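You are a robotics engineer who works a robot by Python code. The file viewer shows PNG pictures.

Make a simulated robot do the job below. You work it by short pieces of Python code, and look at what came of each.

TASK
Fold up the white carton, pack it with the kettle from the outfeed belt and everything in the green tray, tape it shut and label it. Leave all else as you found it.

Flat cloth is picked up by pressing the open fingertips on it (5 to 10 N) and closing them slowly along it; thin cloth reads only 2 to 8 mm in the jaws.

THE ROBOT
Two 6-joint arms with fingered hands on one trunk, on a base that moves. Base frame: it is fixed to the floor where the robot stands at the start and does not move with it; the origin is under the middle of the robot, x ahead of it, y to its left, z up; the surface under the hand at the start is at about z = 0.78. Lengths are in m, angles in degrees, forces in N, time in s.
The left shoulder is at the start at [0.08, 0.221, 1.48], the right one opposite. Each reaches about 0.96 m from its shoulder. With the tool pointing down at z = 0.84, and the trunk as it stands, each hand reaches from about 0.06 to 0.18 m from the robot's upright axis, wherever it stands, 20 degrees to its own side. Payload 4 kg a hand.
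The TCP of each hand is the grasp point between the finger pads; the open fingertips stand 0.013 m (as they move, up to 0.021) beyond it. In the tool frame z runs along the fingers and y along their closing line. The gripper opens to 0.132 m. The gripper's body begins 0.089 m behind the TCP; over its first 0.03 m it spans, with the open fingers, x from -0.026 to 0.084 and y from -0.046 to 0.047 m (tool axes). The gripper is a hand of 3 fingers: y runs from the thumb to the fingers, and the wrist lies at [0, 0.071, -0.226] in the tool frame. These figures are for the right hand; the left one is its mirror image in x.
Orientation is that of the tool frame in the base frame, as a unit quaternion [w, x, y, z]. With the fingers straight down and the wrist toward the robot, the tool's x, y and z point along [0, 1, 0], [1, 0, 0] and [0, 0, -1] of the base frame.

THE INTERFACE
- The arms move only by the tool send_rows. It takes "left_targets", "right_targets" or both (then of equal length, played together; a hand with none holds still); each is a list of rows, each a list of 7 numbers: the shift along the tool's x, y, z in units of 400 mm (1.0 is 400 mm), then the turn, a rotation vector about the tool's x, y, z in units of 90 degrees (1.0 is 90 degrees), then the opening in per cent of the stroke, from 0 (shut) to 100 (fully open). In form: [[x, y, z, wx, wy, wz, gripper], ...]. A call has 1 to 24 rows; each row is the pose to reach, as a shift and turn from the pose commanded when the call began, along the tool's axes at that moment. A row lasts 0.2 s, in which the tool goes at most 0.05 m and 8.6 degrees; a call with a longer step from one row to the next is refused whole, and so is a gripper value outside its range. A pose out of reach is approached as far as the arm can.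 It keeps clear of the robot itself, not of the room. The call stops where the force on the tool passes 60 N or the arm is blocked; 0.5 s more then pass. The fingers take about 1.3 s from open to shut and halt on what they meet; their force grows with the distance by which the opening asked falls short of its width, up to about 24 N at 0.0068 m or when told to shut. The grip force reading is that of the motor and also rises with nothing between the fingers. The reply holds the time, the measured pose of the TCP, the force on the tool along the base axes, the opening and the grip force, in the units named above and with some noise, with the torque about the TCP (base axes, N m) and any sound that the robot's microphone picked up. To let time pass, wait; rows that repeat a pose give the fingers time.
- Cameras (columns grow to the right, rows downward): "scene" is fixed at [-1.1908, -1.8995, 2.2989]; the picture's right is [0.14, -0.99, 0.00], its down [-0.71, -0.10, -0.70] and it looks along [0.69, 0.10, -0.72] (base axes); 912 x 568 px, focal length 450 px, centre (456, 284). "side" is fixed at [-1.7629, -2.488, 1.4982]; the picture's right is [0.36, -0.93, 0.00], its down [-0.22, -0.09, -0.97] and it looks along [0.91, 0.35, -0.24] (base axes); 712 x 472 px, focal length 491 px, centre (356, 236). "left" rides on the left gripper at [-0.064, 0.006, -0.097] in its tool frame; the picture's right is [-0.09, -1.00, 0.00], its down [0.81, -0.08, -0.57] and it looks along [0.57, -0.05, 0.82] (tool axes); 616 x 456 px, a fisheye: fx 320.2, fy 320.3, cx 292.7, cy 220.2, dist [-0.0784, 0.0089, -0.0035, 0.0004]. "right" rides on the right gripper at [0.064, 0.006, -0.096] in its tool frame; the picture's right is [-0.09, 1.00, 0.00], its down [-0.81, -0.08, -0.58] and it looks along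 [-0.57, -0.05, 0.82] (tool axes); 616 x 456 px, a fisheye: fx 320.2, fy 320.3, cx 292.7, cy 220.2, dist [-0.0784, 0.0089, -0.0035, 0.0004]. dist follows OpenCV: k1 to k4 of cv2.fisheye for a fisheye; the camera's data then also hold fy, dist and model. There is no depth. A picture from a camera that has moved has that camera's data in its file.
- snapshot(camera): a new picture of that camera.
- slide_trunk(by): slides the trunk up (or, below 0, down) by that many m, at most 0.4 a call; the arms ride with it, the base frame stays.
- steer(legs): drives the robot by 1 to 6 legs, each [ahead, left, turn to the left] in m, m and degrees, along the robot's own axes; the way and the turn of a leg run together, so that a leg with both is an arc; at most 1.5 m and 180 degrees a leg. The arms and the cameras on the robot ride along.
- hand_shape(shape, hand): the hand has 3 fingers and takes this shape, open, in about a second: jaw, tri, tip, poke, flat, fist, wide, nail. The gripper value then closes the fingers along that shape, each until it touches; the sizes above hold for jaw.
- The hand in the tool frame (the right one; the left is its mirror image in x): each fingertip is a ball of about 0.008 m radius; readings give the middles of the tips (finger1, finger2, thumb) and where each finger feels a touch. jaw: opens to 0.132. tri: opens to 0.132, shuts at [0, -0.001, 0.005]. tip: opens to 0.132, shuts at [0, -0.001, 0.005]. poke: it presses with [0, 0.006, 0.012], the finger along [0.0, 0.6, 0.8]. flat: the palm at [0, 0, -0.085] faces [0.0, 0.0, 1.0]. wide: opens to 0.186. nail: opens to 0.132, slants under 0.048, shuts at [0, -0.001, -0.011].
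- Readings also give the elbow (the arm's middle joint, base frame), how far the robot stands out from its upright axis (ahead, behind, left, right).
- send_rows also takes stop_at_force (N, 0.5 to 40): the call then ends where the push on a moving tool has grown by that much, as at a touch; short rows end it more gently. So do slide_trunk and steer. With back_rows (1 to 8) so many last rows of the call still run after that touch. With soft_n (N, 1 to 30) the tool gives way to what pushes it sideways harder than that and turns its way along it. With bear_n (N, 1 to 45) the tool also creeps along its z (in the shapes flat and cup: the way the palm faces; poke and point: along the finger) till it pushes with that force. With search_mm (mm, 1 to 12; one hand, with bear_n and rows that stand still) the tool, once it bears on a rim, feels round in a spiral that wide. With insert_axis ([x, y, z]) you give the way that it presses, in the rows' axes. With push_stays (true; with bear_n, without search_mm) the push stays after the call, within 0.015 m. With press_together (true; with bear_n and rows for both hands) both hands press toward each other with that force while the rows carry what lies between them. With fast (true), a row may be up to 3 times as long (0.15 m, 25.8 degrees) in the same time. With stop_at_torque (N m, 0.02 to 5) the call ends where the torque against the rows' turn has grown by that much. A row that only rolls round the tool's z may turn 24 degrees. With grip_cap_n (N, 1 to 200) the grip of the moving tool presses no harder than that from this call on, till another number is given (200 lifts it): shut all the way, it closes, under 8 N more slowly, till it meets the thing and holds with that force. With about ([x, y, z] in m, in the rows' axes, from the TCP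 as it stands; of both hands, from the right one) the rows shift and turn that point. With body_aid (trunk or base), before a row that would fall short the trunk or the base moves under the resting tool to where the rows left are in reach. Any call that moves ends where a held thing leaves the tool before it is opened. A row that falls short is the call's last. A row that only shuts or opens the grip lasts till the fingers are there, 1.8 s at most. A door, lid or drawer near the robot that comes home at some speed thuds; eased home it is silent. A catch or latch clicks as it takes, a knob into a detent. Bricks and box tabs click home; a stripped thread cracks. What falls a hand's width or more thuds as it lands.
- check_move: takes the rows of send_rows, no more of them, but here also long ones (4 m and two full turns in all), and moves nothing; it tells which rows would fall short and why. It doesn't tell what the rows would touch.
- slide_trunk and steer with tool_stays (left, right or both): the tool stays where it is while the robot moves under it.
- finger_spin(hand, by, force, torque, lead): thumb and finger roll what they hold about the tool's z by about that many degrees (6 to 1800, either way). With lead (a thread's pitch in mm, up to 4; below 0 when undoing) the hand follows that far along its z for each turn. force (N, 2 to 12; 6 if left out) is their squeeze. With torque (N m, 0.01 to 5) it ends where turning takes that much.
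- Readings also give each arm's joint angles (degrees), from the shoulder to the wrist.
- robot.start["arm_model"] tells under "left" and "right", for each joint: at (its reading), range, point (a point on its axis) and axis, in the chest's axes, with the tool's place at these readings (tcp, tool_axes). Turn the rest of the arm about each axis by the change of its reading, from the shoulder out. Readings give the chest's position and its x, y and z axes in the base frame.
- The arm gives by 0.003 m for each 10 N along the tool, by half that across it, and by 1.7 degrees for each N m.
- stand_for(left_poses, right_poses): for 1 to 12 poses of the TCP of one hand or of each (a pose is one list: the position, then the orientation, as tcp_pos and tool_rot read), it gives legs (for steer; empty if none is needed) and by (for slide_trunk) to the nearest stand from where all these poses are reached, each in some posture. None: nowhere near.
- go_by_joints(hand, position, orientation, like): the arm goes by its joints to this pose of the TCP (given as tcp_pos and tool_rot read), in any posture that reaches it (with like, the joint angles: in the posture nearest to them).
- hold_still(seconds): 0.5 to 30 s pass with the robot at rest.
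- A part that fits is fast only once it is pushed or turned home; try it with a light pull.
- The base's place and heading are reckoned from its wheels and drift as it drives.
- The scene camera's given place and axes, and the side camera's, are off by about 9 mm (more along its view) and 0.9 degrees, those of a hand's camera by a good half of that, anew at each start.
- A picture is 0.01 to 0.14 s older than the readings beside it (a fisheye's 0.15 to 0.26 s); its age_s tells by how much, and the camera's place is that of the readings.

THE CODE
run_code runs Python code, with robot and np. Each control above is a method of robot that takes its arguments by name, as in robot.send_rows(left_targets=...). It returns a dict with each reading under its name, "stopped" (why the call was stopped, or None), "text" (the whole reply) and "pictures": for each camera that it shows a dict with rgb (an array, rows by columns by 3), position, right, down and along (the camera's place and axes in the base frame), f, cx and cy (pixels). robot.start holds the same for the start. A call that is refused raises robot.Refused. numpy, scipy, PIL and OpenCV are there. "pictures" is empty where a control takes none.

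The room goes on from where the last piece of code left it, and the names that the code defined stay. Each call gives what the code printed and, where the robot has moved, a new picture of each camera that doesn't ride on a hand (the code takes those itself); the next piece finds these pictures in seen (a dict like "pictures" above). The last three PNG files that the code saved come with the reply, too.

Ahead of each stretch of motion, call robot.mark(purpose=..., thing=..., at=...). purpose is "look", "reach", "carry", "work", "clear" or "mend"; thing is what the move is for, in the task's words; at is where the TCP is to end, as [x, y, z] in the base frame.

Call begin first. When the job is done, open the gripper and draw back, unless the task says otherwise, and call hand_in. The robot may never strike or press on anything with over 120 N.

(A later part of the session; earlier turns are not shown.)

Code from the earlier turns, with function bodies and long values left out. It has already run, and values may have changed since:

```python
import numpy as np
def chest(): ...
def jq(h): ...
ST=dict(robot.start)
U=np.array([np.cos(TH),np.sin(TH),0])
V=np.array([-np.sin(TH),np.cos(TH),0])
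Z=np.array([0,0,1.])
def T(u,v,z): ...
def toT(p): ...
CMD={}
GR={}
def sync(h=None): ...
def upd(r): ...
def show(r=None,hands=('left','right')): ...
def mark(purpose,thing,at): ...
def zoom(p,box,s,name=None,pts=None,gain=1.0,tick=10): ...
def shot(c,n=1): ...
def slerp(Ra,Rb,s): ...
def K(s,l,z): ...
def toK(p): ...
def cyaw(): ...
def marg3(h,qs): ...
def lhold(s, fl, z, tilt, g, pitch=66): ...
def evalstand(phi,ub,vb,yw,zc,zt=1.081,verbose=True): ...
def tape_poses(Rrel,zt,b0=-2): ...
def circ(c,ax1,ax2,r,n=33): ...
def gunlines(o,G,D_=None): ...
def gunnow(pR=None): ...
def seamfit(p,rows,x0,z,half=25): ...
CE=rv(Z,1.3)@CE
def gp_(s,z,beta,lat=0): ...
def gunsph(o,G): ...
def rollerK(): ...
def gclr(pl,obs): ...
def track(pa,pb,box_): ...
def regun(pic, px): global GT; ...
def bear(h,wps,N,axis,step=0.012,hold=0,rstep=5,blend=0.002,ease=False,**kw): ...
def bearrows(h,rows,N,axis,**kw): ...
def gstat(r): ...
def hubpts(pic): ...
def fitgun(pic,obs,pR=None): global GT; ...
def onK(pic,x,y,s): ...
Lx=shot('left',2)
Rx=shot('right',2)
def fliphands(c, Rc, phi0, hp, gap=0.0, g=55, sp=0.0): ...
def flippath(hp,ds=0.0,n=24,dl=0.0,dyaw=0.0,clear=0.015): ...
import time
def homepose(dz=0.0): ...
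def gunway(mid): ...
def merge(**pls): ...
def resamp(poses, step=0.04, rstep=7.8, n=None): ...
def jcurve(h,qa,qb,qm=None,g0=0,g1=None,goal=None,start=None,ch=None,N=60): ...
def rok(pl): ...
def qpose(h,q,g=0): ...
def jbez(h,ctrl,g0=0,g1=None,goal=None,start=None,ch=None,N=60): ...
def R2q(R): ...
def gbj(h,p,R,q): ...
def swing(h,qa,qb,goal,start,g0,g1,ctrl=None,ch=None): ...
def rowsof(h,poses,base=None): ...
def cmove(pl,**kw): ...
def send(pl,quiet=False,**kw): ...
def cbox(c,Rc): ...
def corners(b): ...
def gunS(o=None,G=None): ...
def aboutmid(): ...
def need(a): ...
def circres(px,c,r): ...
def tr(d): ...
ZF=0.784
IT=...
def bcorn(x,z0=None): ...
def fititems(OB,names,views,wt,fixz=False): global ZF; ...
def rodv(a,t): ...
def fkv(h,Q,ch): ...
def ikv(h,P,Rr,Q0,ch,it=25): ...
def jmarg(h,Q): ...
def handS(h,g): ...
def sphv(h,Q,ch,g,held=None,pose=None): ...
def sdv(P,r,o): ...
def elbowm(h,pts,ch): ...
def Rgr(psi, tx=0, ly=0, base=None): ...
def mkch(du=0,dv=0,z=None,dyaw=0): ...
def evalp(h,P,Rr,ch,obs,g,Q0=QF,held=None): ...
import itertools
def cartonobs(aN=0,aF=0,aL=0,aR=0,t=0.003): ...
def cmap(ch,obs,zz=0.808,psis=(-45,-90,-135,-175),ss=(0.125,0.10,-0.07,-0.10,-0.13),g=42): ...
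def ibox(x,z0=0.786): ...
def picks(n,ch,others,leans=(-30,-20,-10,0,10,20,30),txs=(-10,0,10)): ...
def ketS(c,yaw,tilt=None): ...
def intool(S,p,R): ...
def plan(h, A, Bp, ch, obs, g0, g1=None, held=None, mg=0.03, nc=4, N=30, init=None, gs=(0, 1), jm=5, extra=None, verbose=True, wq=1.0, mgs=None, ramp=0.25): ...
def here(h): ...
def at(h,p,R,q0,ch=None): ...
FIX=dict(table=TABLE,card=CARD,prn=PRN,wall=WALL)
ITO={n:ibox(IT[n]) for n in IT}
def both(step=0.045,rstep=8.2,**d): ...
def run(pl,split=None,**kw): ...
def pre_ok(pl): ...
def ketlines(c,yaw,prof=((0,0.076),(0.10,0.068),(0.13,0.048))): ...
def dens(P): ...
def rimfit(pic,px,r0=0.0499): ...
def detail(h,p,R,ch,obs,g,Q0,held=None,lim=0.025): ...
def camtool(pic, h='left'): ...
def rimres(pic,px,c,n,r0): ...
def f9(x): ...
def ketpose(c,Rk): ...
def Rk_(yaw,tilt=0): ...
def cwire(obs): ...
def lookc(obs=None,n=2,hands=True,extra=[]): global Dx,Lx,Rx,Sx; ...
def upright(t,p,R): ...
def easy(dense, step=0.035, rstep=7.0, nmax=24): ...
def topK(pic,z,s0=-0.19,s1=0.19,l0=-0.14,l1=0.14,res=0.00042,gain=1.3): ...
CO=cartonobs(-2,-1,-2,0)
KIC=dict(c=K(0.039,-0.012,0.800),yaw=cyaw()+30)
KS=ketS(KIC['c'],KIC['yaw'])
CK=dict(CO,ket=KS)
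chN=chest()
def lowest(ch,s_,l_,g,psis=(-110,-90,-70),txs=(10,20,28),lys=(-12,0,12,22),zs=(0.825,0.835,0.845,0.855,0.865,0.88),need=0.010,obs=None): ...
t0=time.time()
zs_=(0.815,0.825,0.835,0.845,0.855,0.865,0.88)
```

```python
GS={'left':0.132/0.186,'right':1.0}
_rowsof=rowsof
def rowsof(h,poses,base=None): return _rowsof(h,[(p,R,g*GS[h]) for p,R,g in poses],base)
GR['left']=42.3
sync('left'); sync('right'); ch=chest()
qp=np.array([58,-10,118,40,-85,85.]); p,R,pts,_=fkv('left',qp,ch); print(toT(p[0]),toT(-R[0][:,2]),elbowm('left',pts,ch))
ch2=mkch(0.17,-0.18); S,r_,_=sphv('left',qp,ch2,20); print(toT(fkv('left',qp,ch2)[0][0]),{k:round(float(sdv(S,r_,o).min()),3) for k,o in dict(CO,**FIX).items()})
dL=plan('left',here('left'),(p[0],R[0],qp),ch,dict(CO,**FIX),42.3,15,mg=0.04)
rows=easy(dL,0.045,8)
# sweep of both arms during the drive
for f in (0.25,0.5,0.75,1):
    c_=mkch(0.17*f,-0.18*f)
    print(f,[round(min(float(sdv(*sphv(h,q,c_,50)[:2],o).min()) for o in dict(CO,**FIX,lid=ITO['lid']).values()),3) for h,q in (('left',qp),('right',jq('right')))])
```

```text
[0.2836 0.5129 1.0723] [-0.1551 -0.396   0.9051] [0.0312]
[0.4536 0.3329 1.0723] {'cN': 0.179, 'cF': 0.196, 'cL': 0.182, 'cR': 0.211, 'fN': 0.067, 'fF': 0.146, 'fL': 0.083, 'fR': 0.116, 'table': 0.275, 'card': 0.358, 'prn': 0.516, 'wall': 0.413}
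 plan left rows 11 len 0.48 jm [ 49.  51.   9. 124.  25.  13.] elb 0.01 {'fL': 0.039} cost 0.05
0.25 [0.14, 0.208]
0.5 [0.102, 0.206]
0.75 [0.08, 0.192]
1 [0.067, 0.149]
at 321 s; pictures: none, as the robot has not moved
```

```python
mark('clear','white carton: left hand out of the way',p[0])
if pre_ok({'left':rows}):
    r=run({'left':rows})
    if not r['bad']:
        hd=np.radians(ST['robot x, y, heading'][2]); d=U*0.17-V*0.18
        leg=[float(d[0]*np.cos(hd)+d[1]*np.sin(hd)),float(-d[0]*np.sin(hd)+d[1]*np.cos(hd)),0.0]; print(leg)
        mark('reach','yellow FILTER box in the green tray',T(0.741,-0.629,0.803))
        r=robot.steer(legs=[leg]); upd(r); sync('left'); sync('right'); show(r); print(r['robot x, y, heading'],toT(chest()[0]),r.get('heard'))
        lookc(CO,3,extra=[np.vstack([t_,t_[:1]]) for t_ in (bcorn(IT[n])[0] for n in IT)]); RtrayC=Rx; LparkA=Lx
```

```text
t 323.9 stopped: None
  left T [0.2844 0.5126 1.0708] F(T) [-0.3  0.2 -0.6] tq [0.02 0.04 0.02] w 0.02 gf 0.1 q [ 58. -10. 118.  40. -85.  85.] err [ 0.8 -0.3 -1.5] 0.2
   | left joints allow a turn about the tool's z of: [50.0, -70.0]
[0.13579952989909655, -0.20702291583103638, 0.0]
t 326.5 stopped: None
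  left T [0.4523 0.3353 1.0703] F(T) [0.3 0.6 0.4] tq [-0.01 -0.01  0.03] w 0.0198 gf 0.0 q [ 58. -10. 118.  40. -85.  85.] err [0. 0. 0.] 0.0
  right T [ 0.7204 -0.6452  1.1115] F(T) [-0.8  0.3  0. ] tq [ 0.02  0.01 -0.01] w 0.0723 gf 0.0 q [  46.    6.  111. -138.  102.  -81.] err [0. 0. 0.] 0.0
[0.1325, -0.2901, -4.6] [ 0.2045 -0.2428  1.5819] None
at 327 s; pictures: scene, side, a.png, hands.png
```

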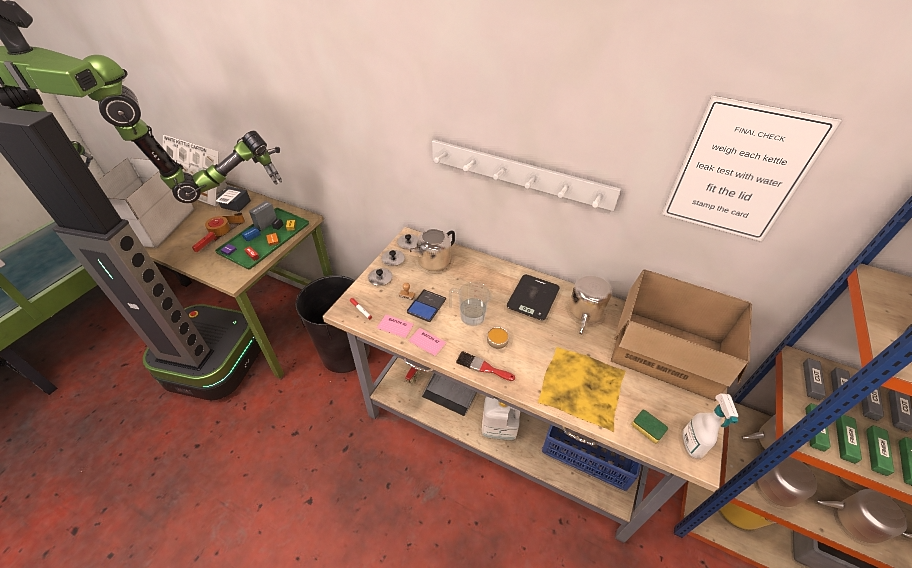

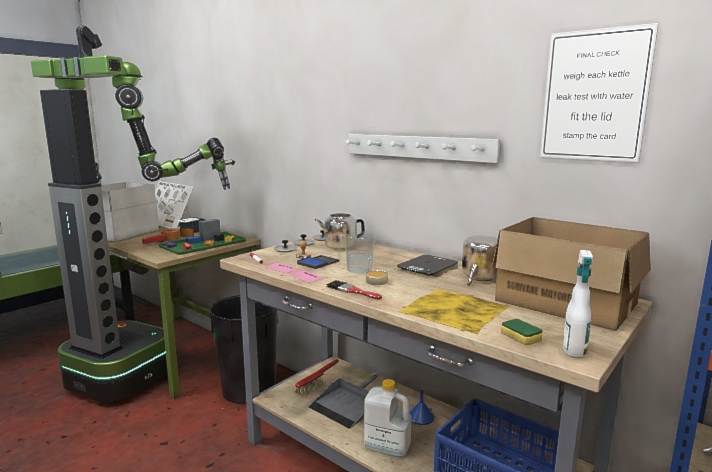

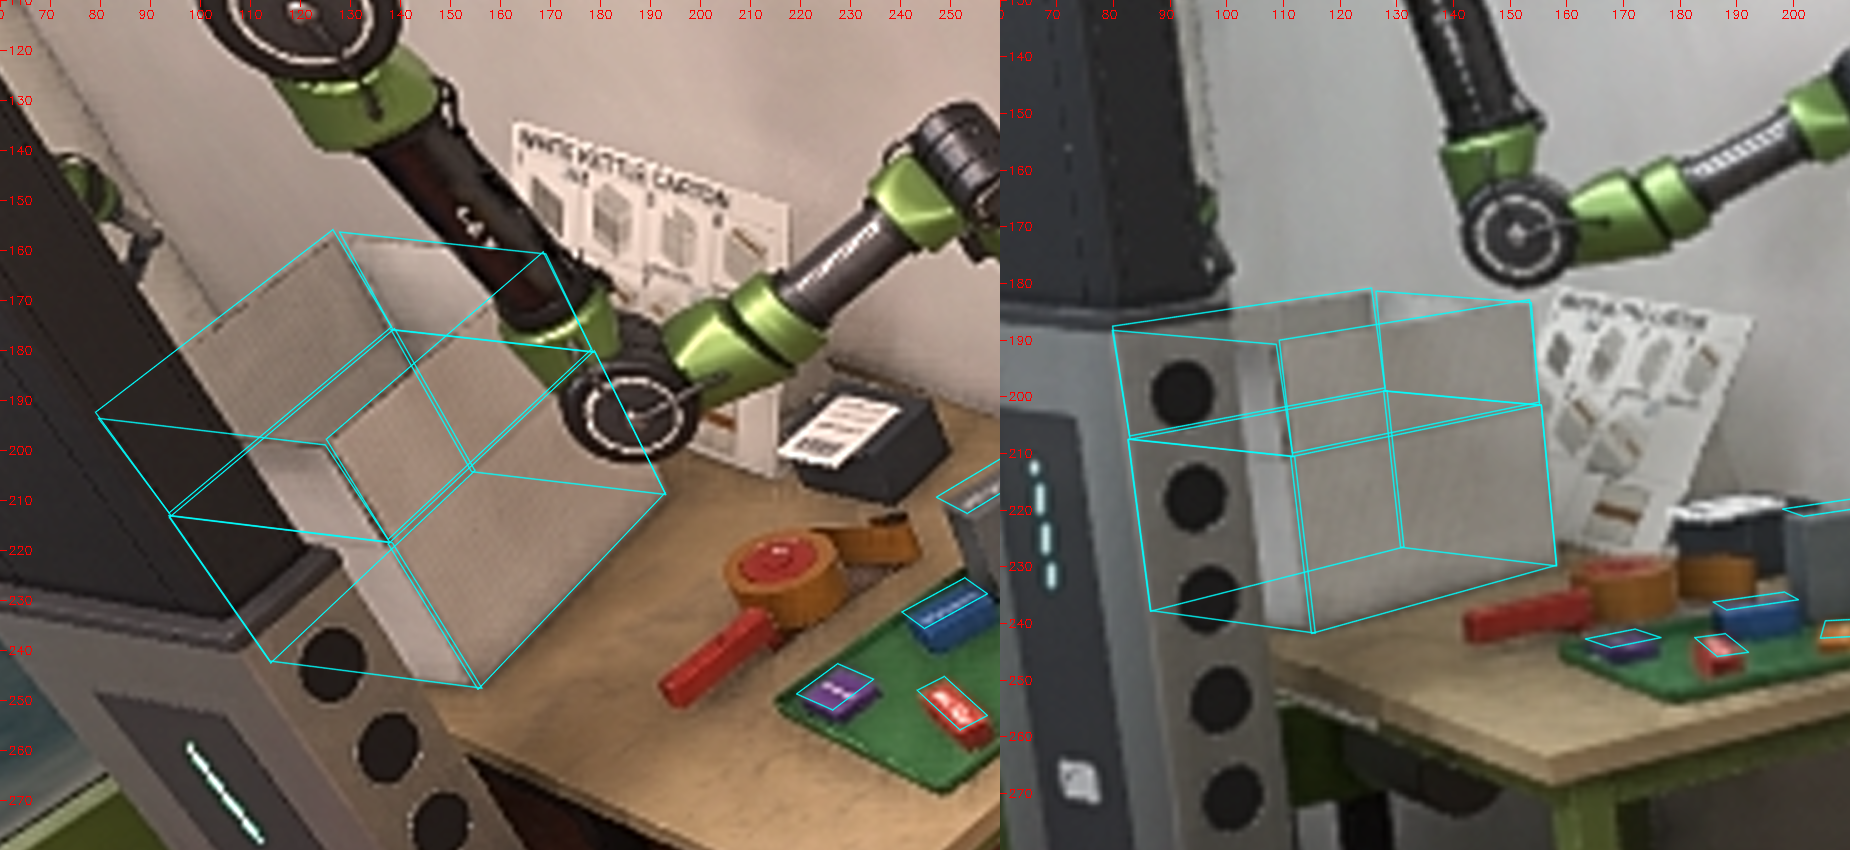

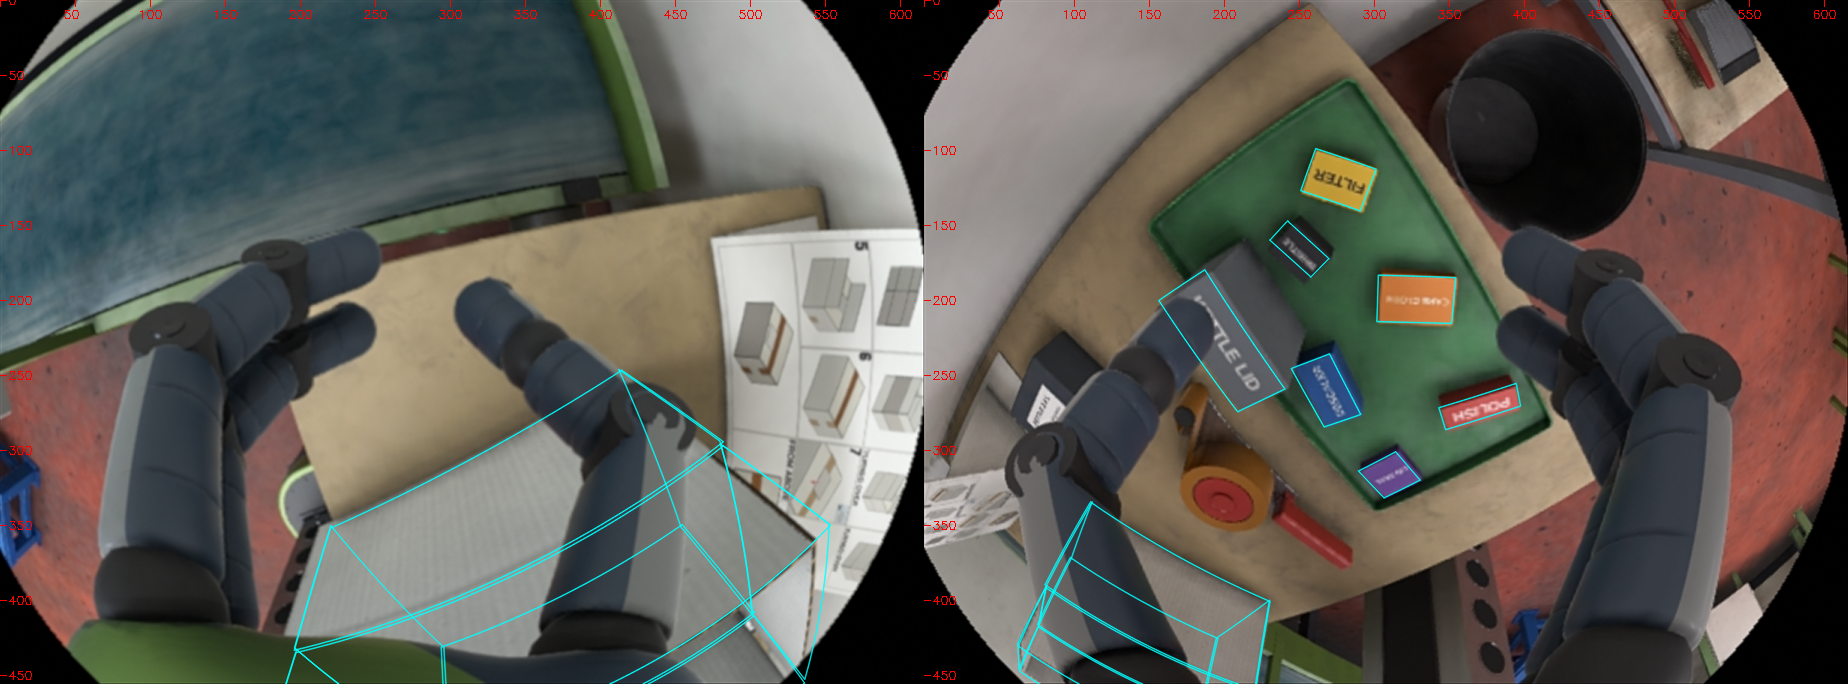

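```python
import inspect,time
lookc()
```

```text
at 327 s; pictures: a.png, hands.png
```

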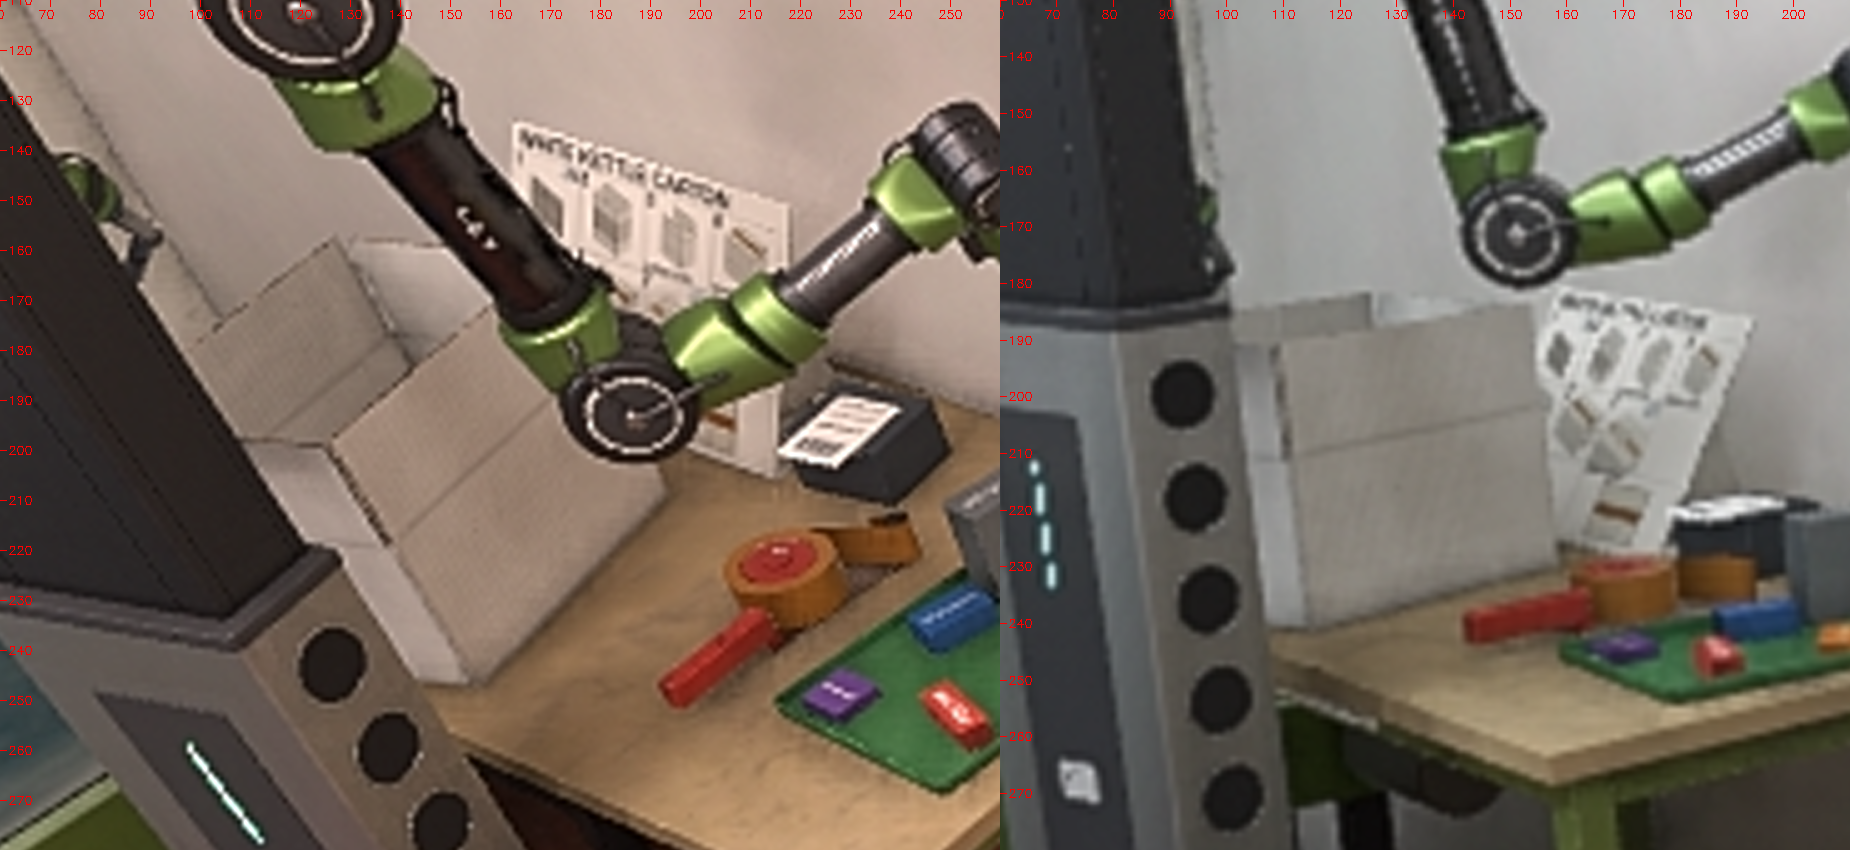

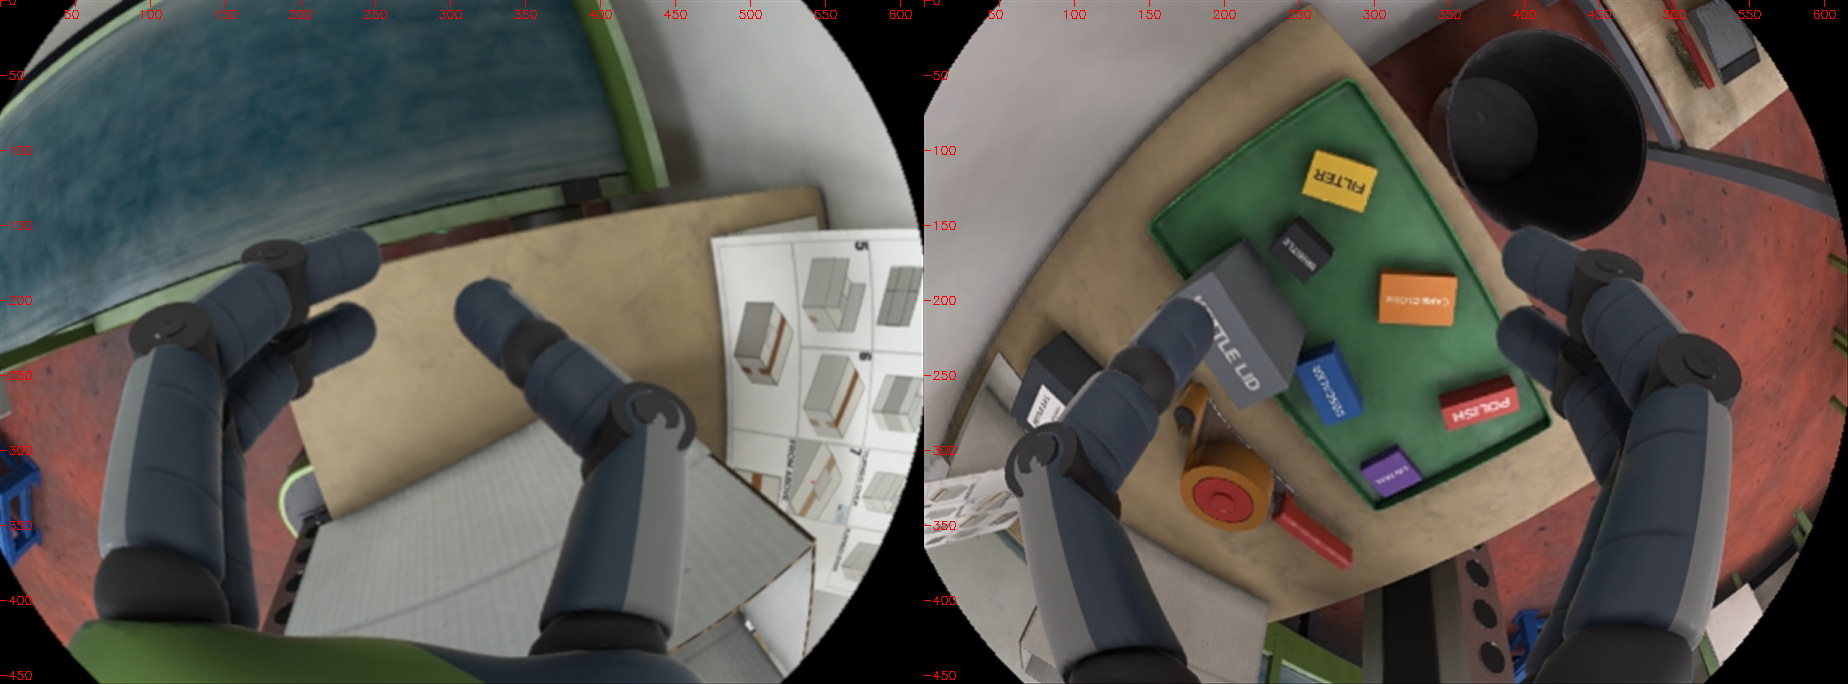

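```python
ch=chest()
LEFTOVER=list(IT.keys())
def trayobs(skip=()):
    return dict({m:ibox(IT[m],0.787) for m in LEFTOVER if m not in skip},gun=gunS())
def itemS(n,r=0.006):
    x=IT[n]; c,B,hh=ibox(x,0.787); P=[]
    for i in (-1,0,1):
        for j in (-1,0,1):
            for k in (-1,1): P.append(c+B@((hh-r*0.7)*[i,j,k]))
    return np.array(P),np.full(len(P),r)
def line(A,B,g0,g1=None,n=20):
    g1=g0 if g1 is None else g1
    return [(A[0]+(B[0]-A[0])*f,slerp(A[1],B[1],f),g0+(g1-g0)*f) for f in np.linspace(0,1,n+1)]
def bestrel(s_,l_,z,g,held=None,psis=(-90,-82,-75,-68,-60),txs=(5,10,15,20,25),lys=(-5,0,5,10,15),obs=None,top=4,pen=0.00012):
    C=list(itertools.product(psis,txs,lys)); Rr=np.array([Rgr(a,b,c,CE) for a,b,c in C])
    d,Q=evalp('right',np.tile(K(s_,l_,z),(len(C),1)),Rr,chest(),obs or CK,g,Q0=np.array([-35,10,70,-130,70,-70.]),held=held)
    sc=d-pen*np.hypot([c[1] for c in C],[c[2] for c in C]); ix=np.argsort(-sc)[:top]
    return [(C[i],round(float(d[i]),3),Q[i].round().tolist()) for i in ix]
x=IT['yellow']
for tx in (0,8):
  for ly in (0,8,15):
    Rg=Rgr(-150,tx,ly); print(tx,ly,detail('right',T(x[0],x[1],0.807),Rg,ch,dict(trayobs(['yellow']),**FIX),58,jq('right')))
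for s_,l_,z in ((-0.122,0.01,0.845),(-0.122,0.01,0.835),(-0.115,0.01,0.835),(-0.10,0.01,0.83),(-0.085,0.018,0.835),(-0.085,0.018,0.825)):
    print(s_,l_,z,bestrel(s_,l_,z,52,top=2))
```

```text
0 0 ({'table': (0.014, 0)}, [42.0, 16.0, 44.0, -133.0, 50.0, -89.0], 0.0)
0 8 ({'table': (0.012, 7)}, [44.0, 25.0, 30.0, -129.0, 53.0, -91.0], 0.0)
0 15 ({'table': (0.011, 7)}, [45.0, 35.0, 30.0, -126.0, 54.0, -96.0], 0.2586)
8 0 ({'table': (0.008, 0)}, [38.0, 19.0, 42.0, -143.0, 48.0, -79.0], 0.0)
8 8 ({'table': (0.008, 0)}, [40.0, 28.0, 30.0, -139.0, 51.0, -82.0], 0.0429)
8 15 ({'table': (0.008, 0)}, [42.0, 38.0, 30.0, -134.0, 50.0, -86.0], 0.3057)
-0.122 0.01 0.845 [((-75, 15, 15), 0.017, [-70.0, 27.0, 36.0, -148.0, 54.0, -48.0]), ((-82, 20, 10), 0.015, [-72.0, 26.0, 37.0, -159.0, 51.0, -35.0])]
-0.122 0.01 0.835 [((-75, 15, 10), 0.009, [-71.0, 25.0, 38.0, -152.0, 50.0, -48.0]), ((-68, 15, 10), 0.007, [-72.0, 26.0, 36.0, -150.0, 52.0, -55.0])]
-0.115 0.01 0.835 [((-75, 15, 10), 0.01, [-71.0, 25.0, 37.0, -151.0, 50.0, -49.0]), ((-82, 15, 10), 0.007, [-70.0, 24.0, 39.0, -153.0, 48.0, -41.0])]
-0.1 0.01 0.83 [((-68, 15, 5), 0.008, [-71.0, 25.0, 37.0, -153.0, 50.0, -57.0]), ((-75, 15, 5), 0.006, [-71.0, 24.0, 39.0, -155.0, 47.0, -49.0])]
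-0.085 0.018 0.835 [((-68, 15, 0), 0.009, [-71.0, 24.0, 40.0, -157.0, 48.0, -57.0]), ((-75, 15, 0), 0.009, [-72.0, 24.0, 41.0, -159.0, 46.0, -49.0])]
-0.085 0.018 0.825 [((-68, 15, -5), -0.0, [-73.0, 22.0, 41.0, -160.0, 43.0, -57.0]), ((-75, 10, 5), -0.002, [-68.0, 25.0, 36.0, -147.0, 44.0, -58.0])]
at 327 s; pictures: none, as the robot has not moved
```

```python
def itemwire(names):
    W=[]
    for n in names:
        t_,b_=bcorn(IT[n]); W+=[np.vstack([t_,t_[:1]])]
    return W
def pickview(names,name='pick.png',extra=[]):
    global Rx
    Rx=shot('right',2); zoom(Rx,(100,40,500,340),3.5,name,pts=itemwire(names)+extra,tick=20); return Rx
x=IT['yellow']; Rg=Rgr(-150,0,0); pg=T(x[0],x[1],0.807)
A=here('right'); Bp=at('right',pg+Z*0.06,Rg,A[2])
d=plan('right',A,Bp,ch,dict(trayobs(),**FIX),55,60,mg=0.03,nc=2)
pl={'right':easy(d,0.04,7.5)}
mark('reach','yellow filter box in the green tray',pg)
if pre_ok(pl):
    r=run(pl); robot.hold_still(seconds=0.5) if False else None
    pickview(LEFTOVER,extra=[np.array([pg])])
```

```text
plan right rows 6 len 0.25 jm [61. 71. 32. 23. 13. 91.] elb 0.095 {} cost 0.01
t 329.1 stopped: None
  right T [ 0.7421 -0.6318  0.8673] F(T) [ 0.5 -0.9 -0.4] tq [ 0.01 -0.01 -0.02] w 0.0777 gf 0.0 q [  42.   10.   66. -140.   60.  -77.] err [ 0.8 -2.8  0.3] 0.3
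   | right joints allow a turn about the tool's z of: [40.0, -90.0]
at 329 s; pictures: scene, side, pick.png
```

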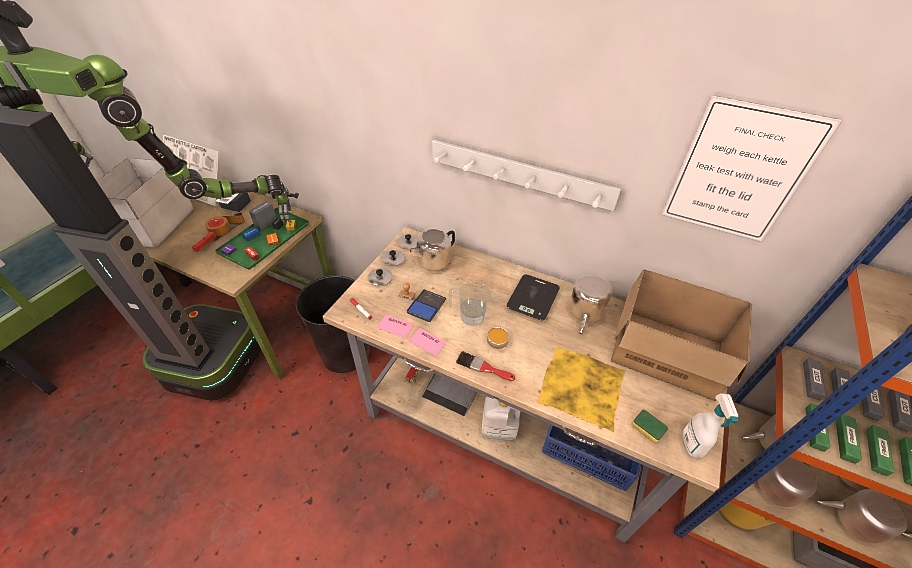

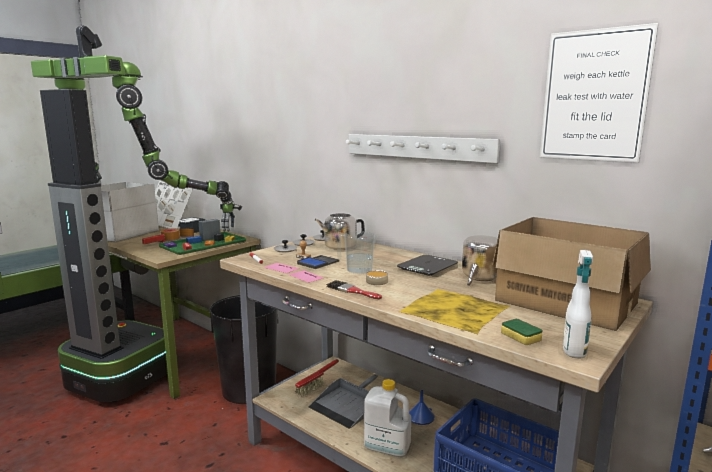

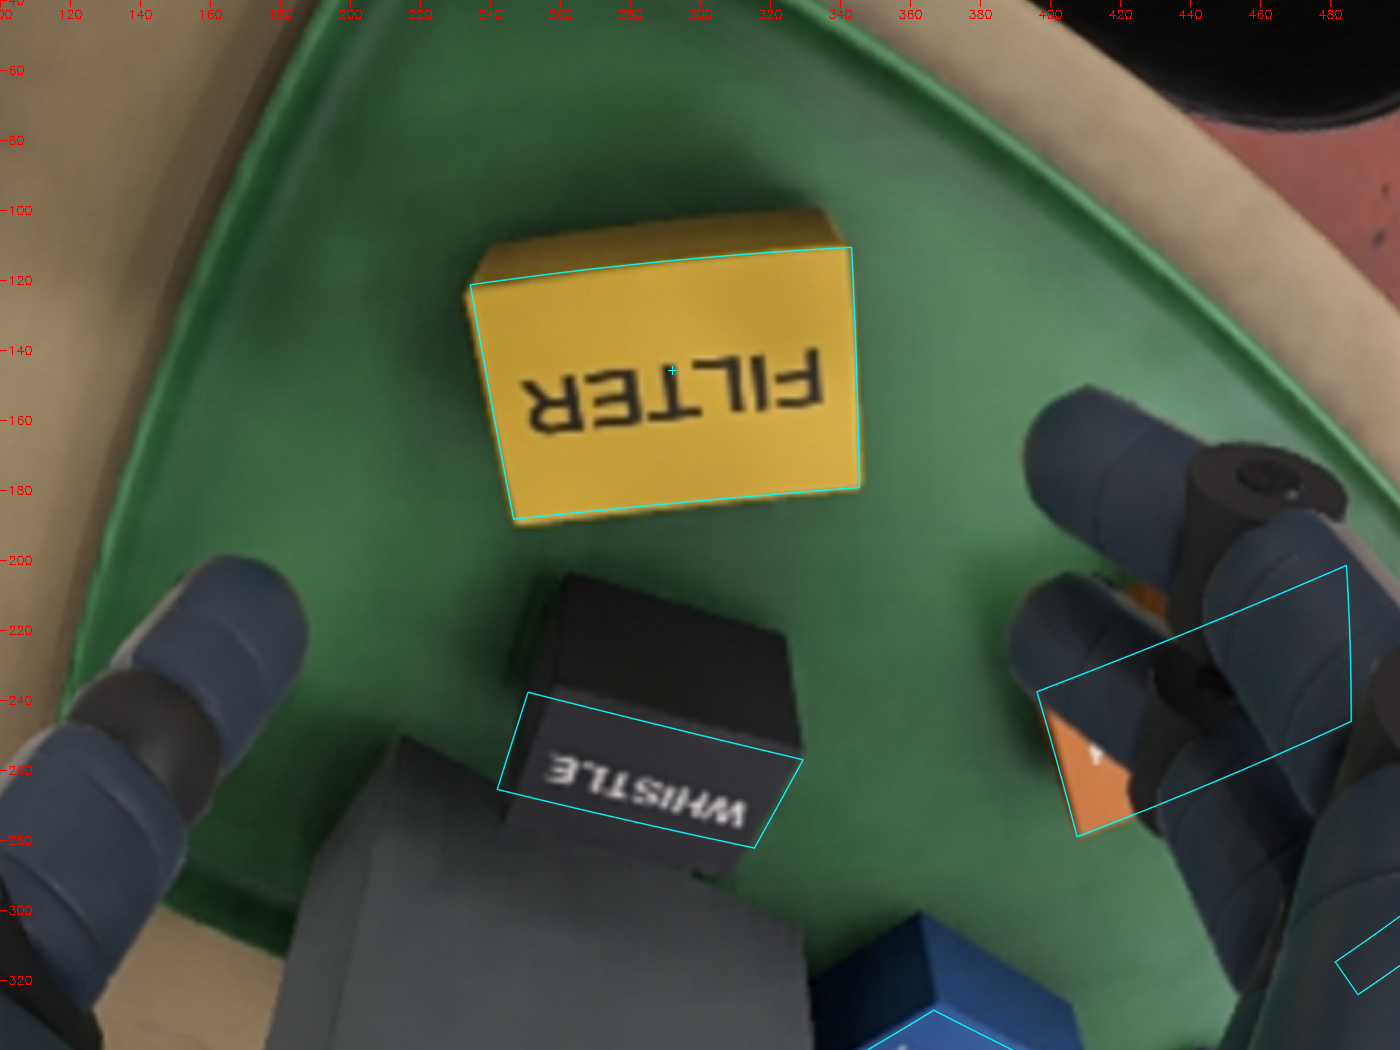

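```python
print('ZF',ZF)
RpY=Rx
def grab(pg,Rg,g_open,cap=12,n=3):
    p0,R0=CMD['right']; fs=[0.3,0.75,1.0] if n==3 else np.linspace(0,1,n+1)[1:]
    rows=[(p0+(pg-p0)*f,slerp(R0,Rg,f),g_open) for f in fs]
    return send({'right':rows+[(pg,Rg,g_open),(pg,Rg,0)]},grip_cap_n=cap)
pg=T(x[0],x[1],0.8035)
r=grab(pg,Rg,58)
print(r['right_grip_width'],r['right_grip_force'],r.get('right_touch'))
pickview(LEFTOVER)
```

```text
ZF 0.7895613270139412
t 331.9 stopped: None
  right T [ 0.7426 -0.6297  0.8042] F(T) [-0.1  0.2  0.1] tq [0.01 0.   0.04] w 0.0506 gf 12.2 q [  42.   16.   44. -132.   50.  -90.] err [ 1.2 -0.7  0.7] 0.3
   | left_mean force: [0.17, 0.06, -0.19]
   | right_mean force: [0.02, -0.18, 0.02]
   | right_touch: [[0.0119, 0.0276, 0.0057], [-0.0128, 0.0283, 0.0051], [-0.0004, -0.0279, 0.0044]]
   | right joints allow a turn about the tool's z of: [40.0, -30.0]
0.0506 12.2 [[0.0119, 0.0276, 0.0057], [-0.0128, 0.0283, 0.0051], [-0.0004, -0.0279, 0.0044]]
at 332 s; pictures: scene, side, pick.png
```

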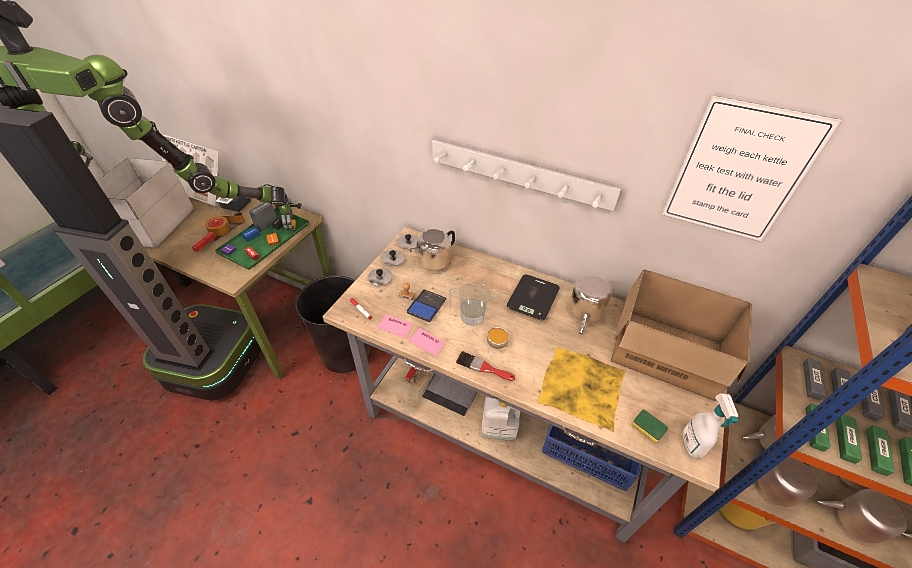

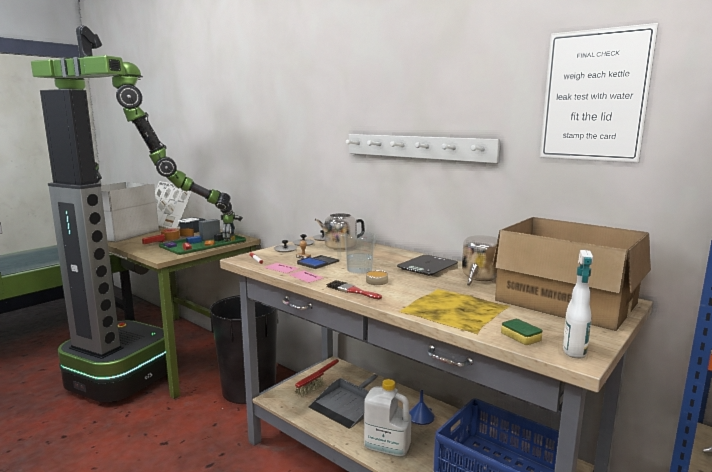

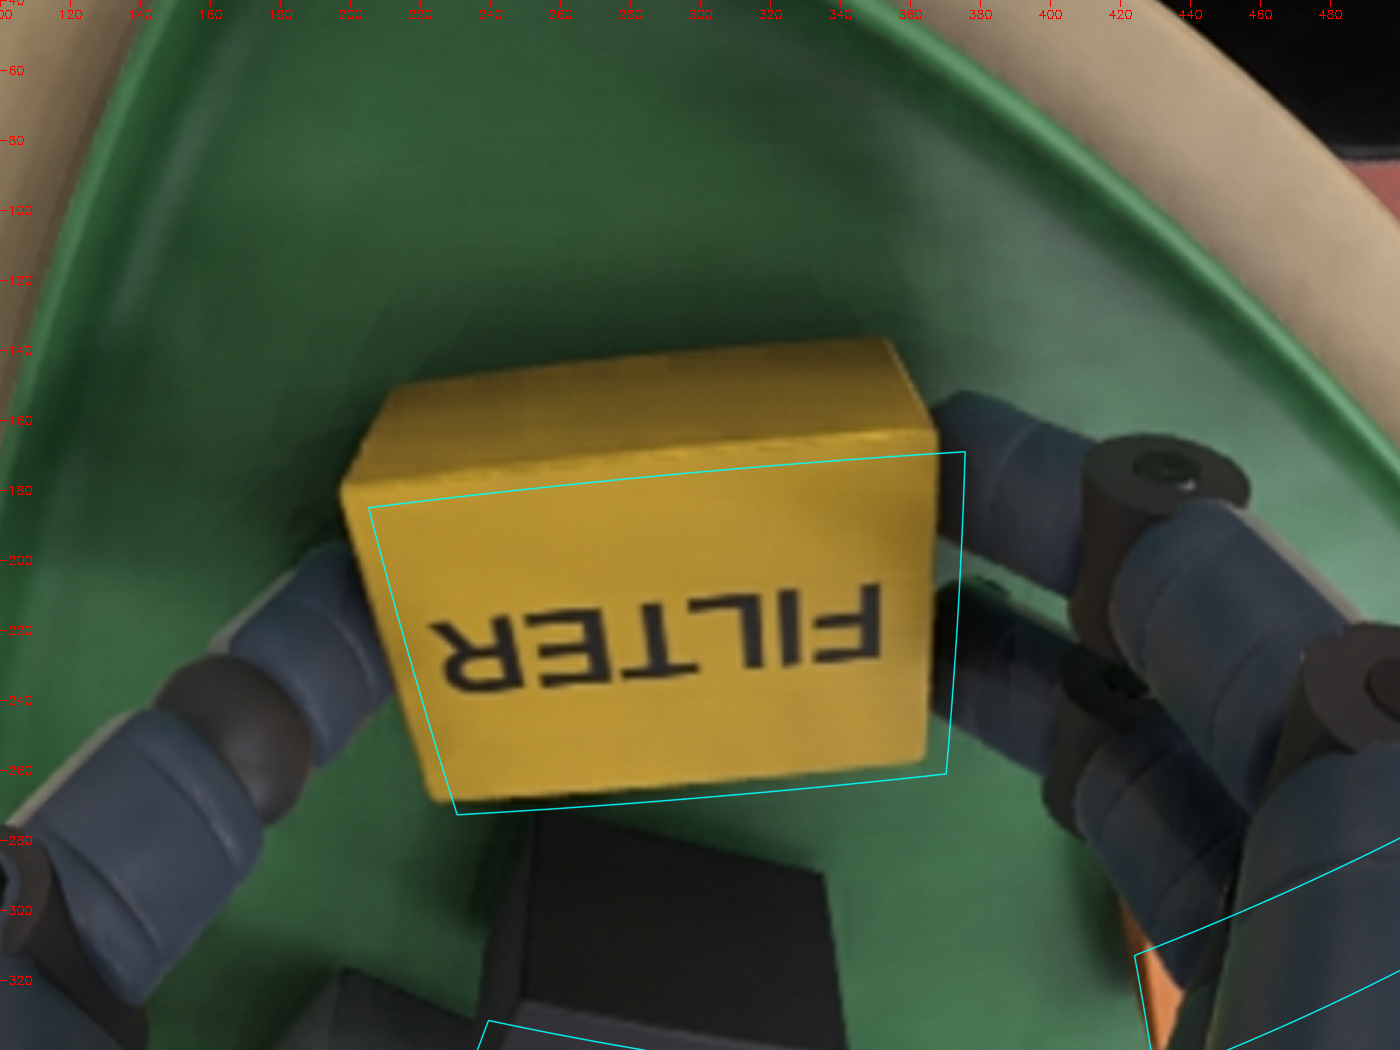

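```python
LEFTOVER.remove('yellow')
held=intool(itemS('yellow'),*CMD['right'])
def carryplan(n,rel,held,g,lift=0.035,mg=0.03,mgs=None,via=None,nc=6,obs=None):
    ch=chest(); A=here('right'); A1=at('right',A[0]+Z*lift,A[1],A[2])
    O=dict(trayobs([n]),**FIX,**(obs or CK))
    if via is None:
        via=[at('right',A[0]*[1,1,0]*0.6+rel[0]*[1,1,0]*0.4+Z*1.13,slerp(A[1],rel[1],0.4),A[2]*0.6+rel[2]*0.4)[2],at('right',rel[0]*[1,1,0]+Z*1.13,rel[1],rel[2])[2]]
    d=plan('right',A1,rel,ch,O,g,g,held=held,mg=mg,nc=nc,N=44,init=via,mgs=mgs,ramp=0.15)
    return line(A,A1,0,0,8)[:-1]+[(p,R,0) for p,R,_ in d]
def prof(dense,obs,g,held=None,q0=None,every=8):
    P=np.array([d[0] for d in dense]); Rr=np.array([d[1] for d in dense]); q=np.array(q0 if q0 is not None else jq('right'),float); Q=[]
    for p,R in zip(P,Rr): q=ikv('right',p[None],R[None],q,chest(),it=8)[0][0]; Q.append(q)
    Q=np.array(Q); S,r,_=sphv('right',Q,chest(),g,held,(P,Rr)); D={k:sdv(S,r,o) for k,o in obs.items()}
    for i in list(range(0,len(P),every))+[len(P)-1]:
        print(i,'K',np.round(toK(P[i]),3),Q[i].round(),{k:(round(float(v[i].min()),3),int(v[i].argmin())) for k,v in D.items() if v[i].min()<0.025})
Rr_=Rgr(-75,15,12,CE); rel=at('right',K(-0.123,0.008,0.84),Rr_,[-70,27,36,-148,54,-48])
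dC=carryplan('yellow',rel,held,42,mgs={k:0.025 for k in CK})
prof(dC,CK,42,held)
```

```text
plan right rows 25 len 1.11 jm [36. 60.  5.  5. 21. 90.] elb 0.046 {'lid': 0.028, 'cN': 0.032, 'cL': 0.026, 'fN': 0.043, 'fL': 0.026, 'fR': 0.025, 'ket': 0.043} cost 0.2
0 K [ 0.11  -0.711  0.804] [  41.   17.   42. -132.   49.  -91.] {}
8 K [ 0.11  -0.711  0.838] [  41.   12.   56. -137.   55.  -82.] {}
16 K [ 0.144 -0.684  0.896] [  37.   10.   69. -139.   64.  -76.] {}
24 K [ 0.162 -0.638  0.947] [  31.    8.   81. -142.   72.  -70.] {}
32 K [ 0.163 -0.574  0.988] [  23.    4.   92. -146.   79.  -64.] {}
40 K [ 0.147 -0.495  1.021] [  12.    0.  103. -149.   84.  -58.] {}
48 K [ 0.116 -0.413  1.051] [  -1.   -4.  113. -153.   89.  -51.] {}
56 K [ 0.082 -0.334  1.08 ] [ -14.   -6.  120. -155.   92.  -44.] {}
64 K [ 0.049 -0.253  1.108] [ -29.   -5.  124. -157.   93.  -38.] {}
72 K [ 0.013 -0.174  1.127] [ -42.   -2.  124. -158.   94.  -32.] {}
80 K [-0.024 -0.103  1.128] [ -52.    2.  119. -159.   92.  -28.] {}
88 K [-0.053 -0.05   1.106] [ -59.    7.  110. -159.   88.  -25.] {}
96 K [-0.072 -0.014  1.062] [ -63.   10.   98. -159.   84.  -25.] {}
104 K [-0.084  0.002  1.008] [ -66.   14.   84. -158.   78.  -28.] {}
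112 K [-0.096  0.005  0.95 ] [ -67.   17.   71. -155.   73.  -36.] {}
120 K [-0.108  0.004  0.893] [ -68.   20.   56. -153.   65.  -44.] {'cN': (0.025, 60)}
128 K [-0.123  0.008  0.84 ] [ -71.   25.   38. -150.   52.  -48.] {'cN': (0.011, 60), 'cL': (0.023, 4), 'fN': (0.024, 21), 'fR': (0.012, 34), 'ket': (0.019, 24)}
128 K [-0.123  0.008  0.84 ] [ -71.   25.   38. -150.   52.  -48.] {'cN': (0.011, 60), 'cL': (0.023, 4), 'fN': (0.024, 21), 'fR': (0.012, 34), 'ket': (0.019, 24)}
at 332 s; pictures: none, as the robot has not moved
```

```python
mark('carry','yellow filter box into the carton',rel[0])
pl={'right':easy(dC[:115],0.044,8.0)}
print(len(pl['right']))
if pre_ok(pl):
    r=run(pl); lookc(CK and {k:v for k,v in CK.items() if k!='ket'})
```

```text
26
t 339.1 stopped: None
  right T [0.3723 0.0168 0.9358] F(T) [ 0.4 -0.1  0.4] tq [ 0.01 -0.03  0.  ] w 0.0504 gf 11.8 q [ -67.   17.   68. -155.   72.  -38.] err [ 1.6 -0.4 -0. ] 0.2
   | right_touch: [[0.0115, 0.0281, 0.0054], [-0.0117, 0.0288, 0.0047], [0.0002, -0.027, 0.0045]]
   | right joints allow a turn about the tool's z of: [10.0, -80.0]
at 339 s; pictures: scene, side, a.png, hands.png
```

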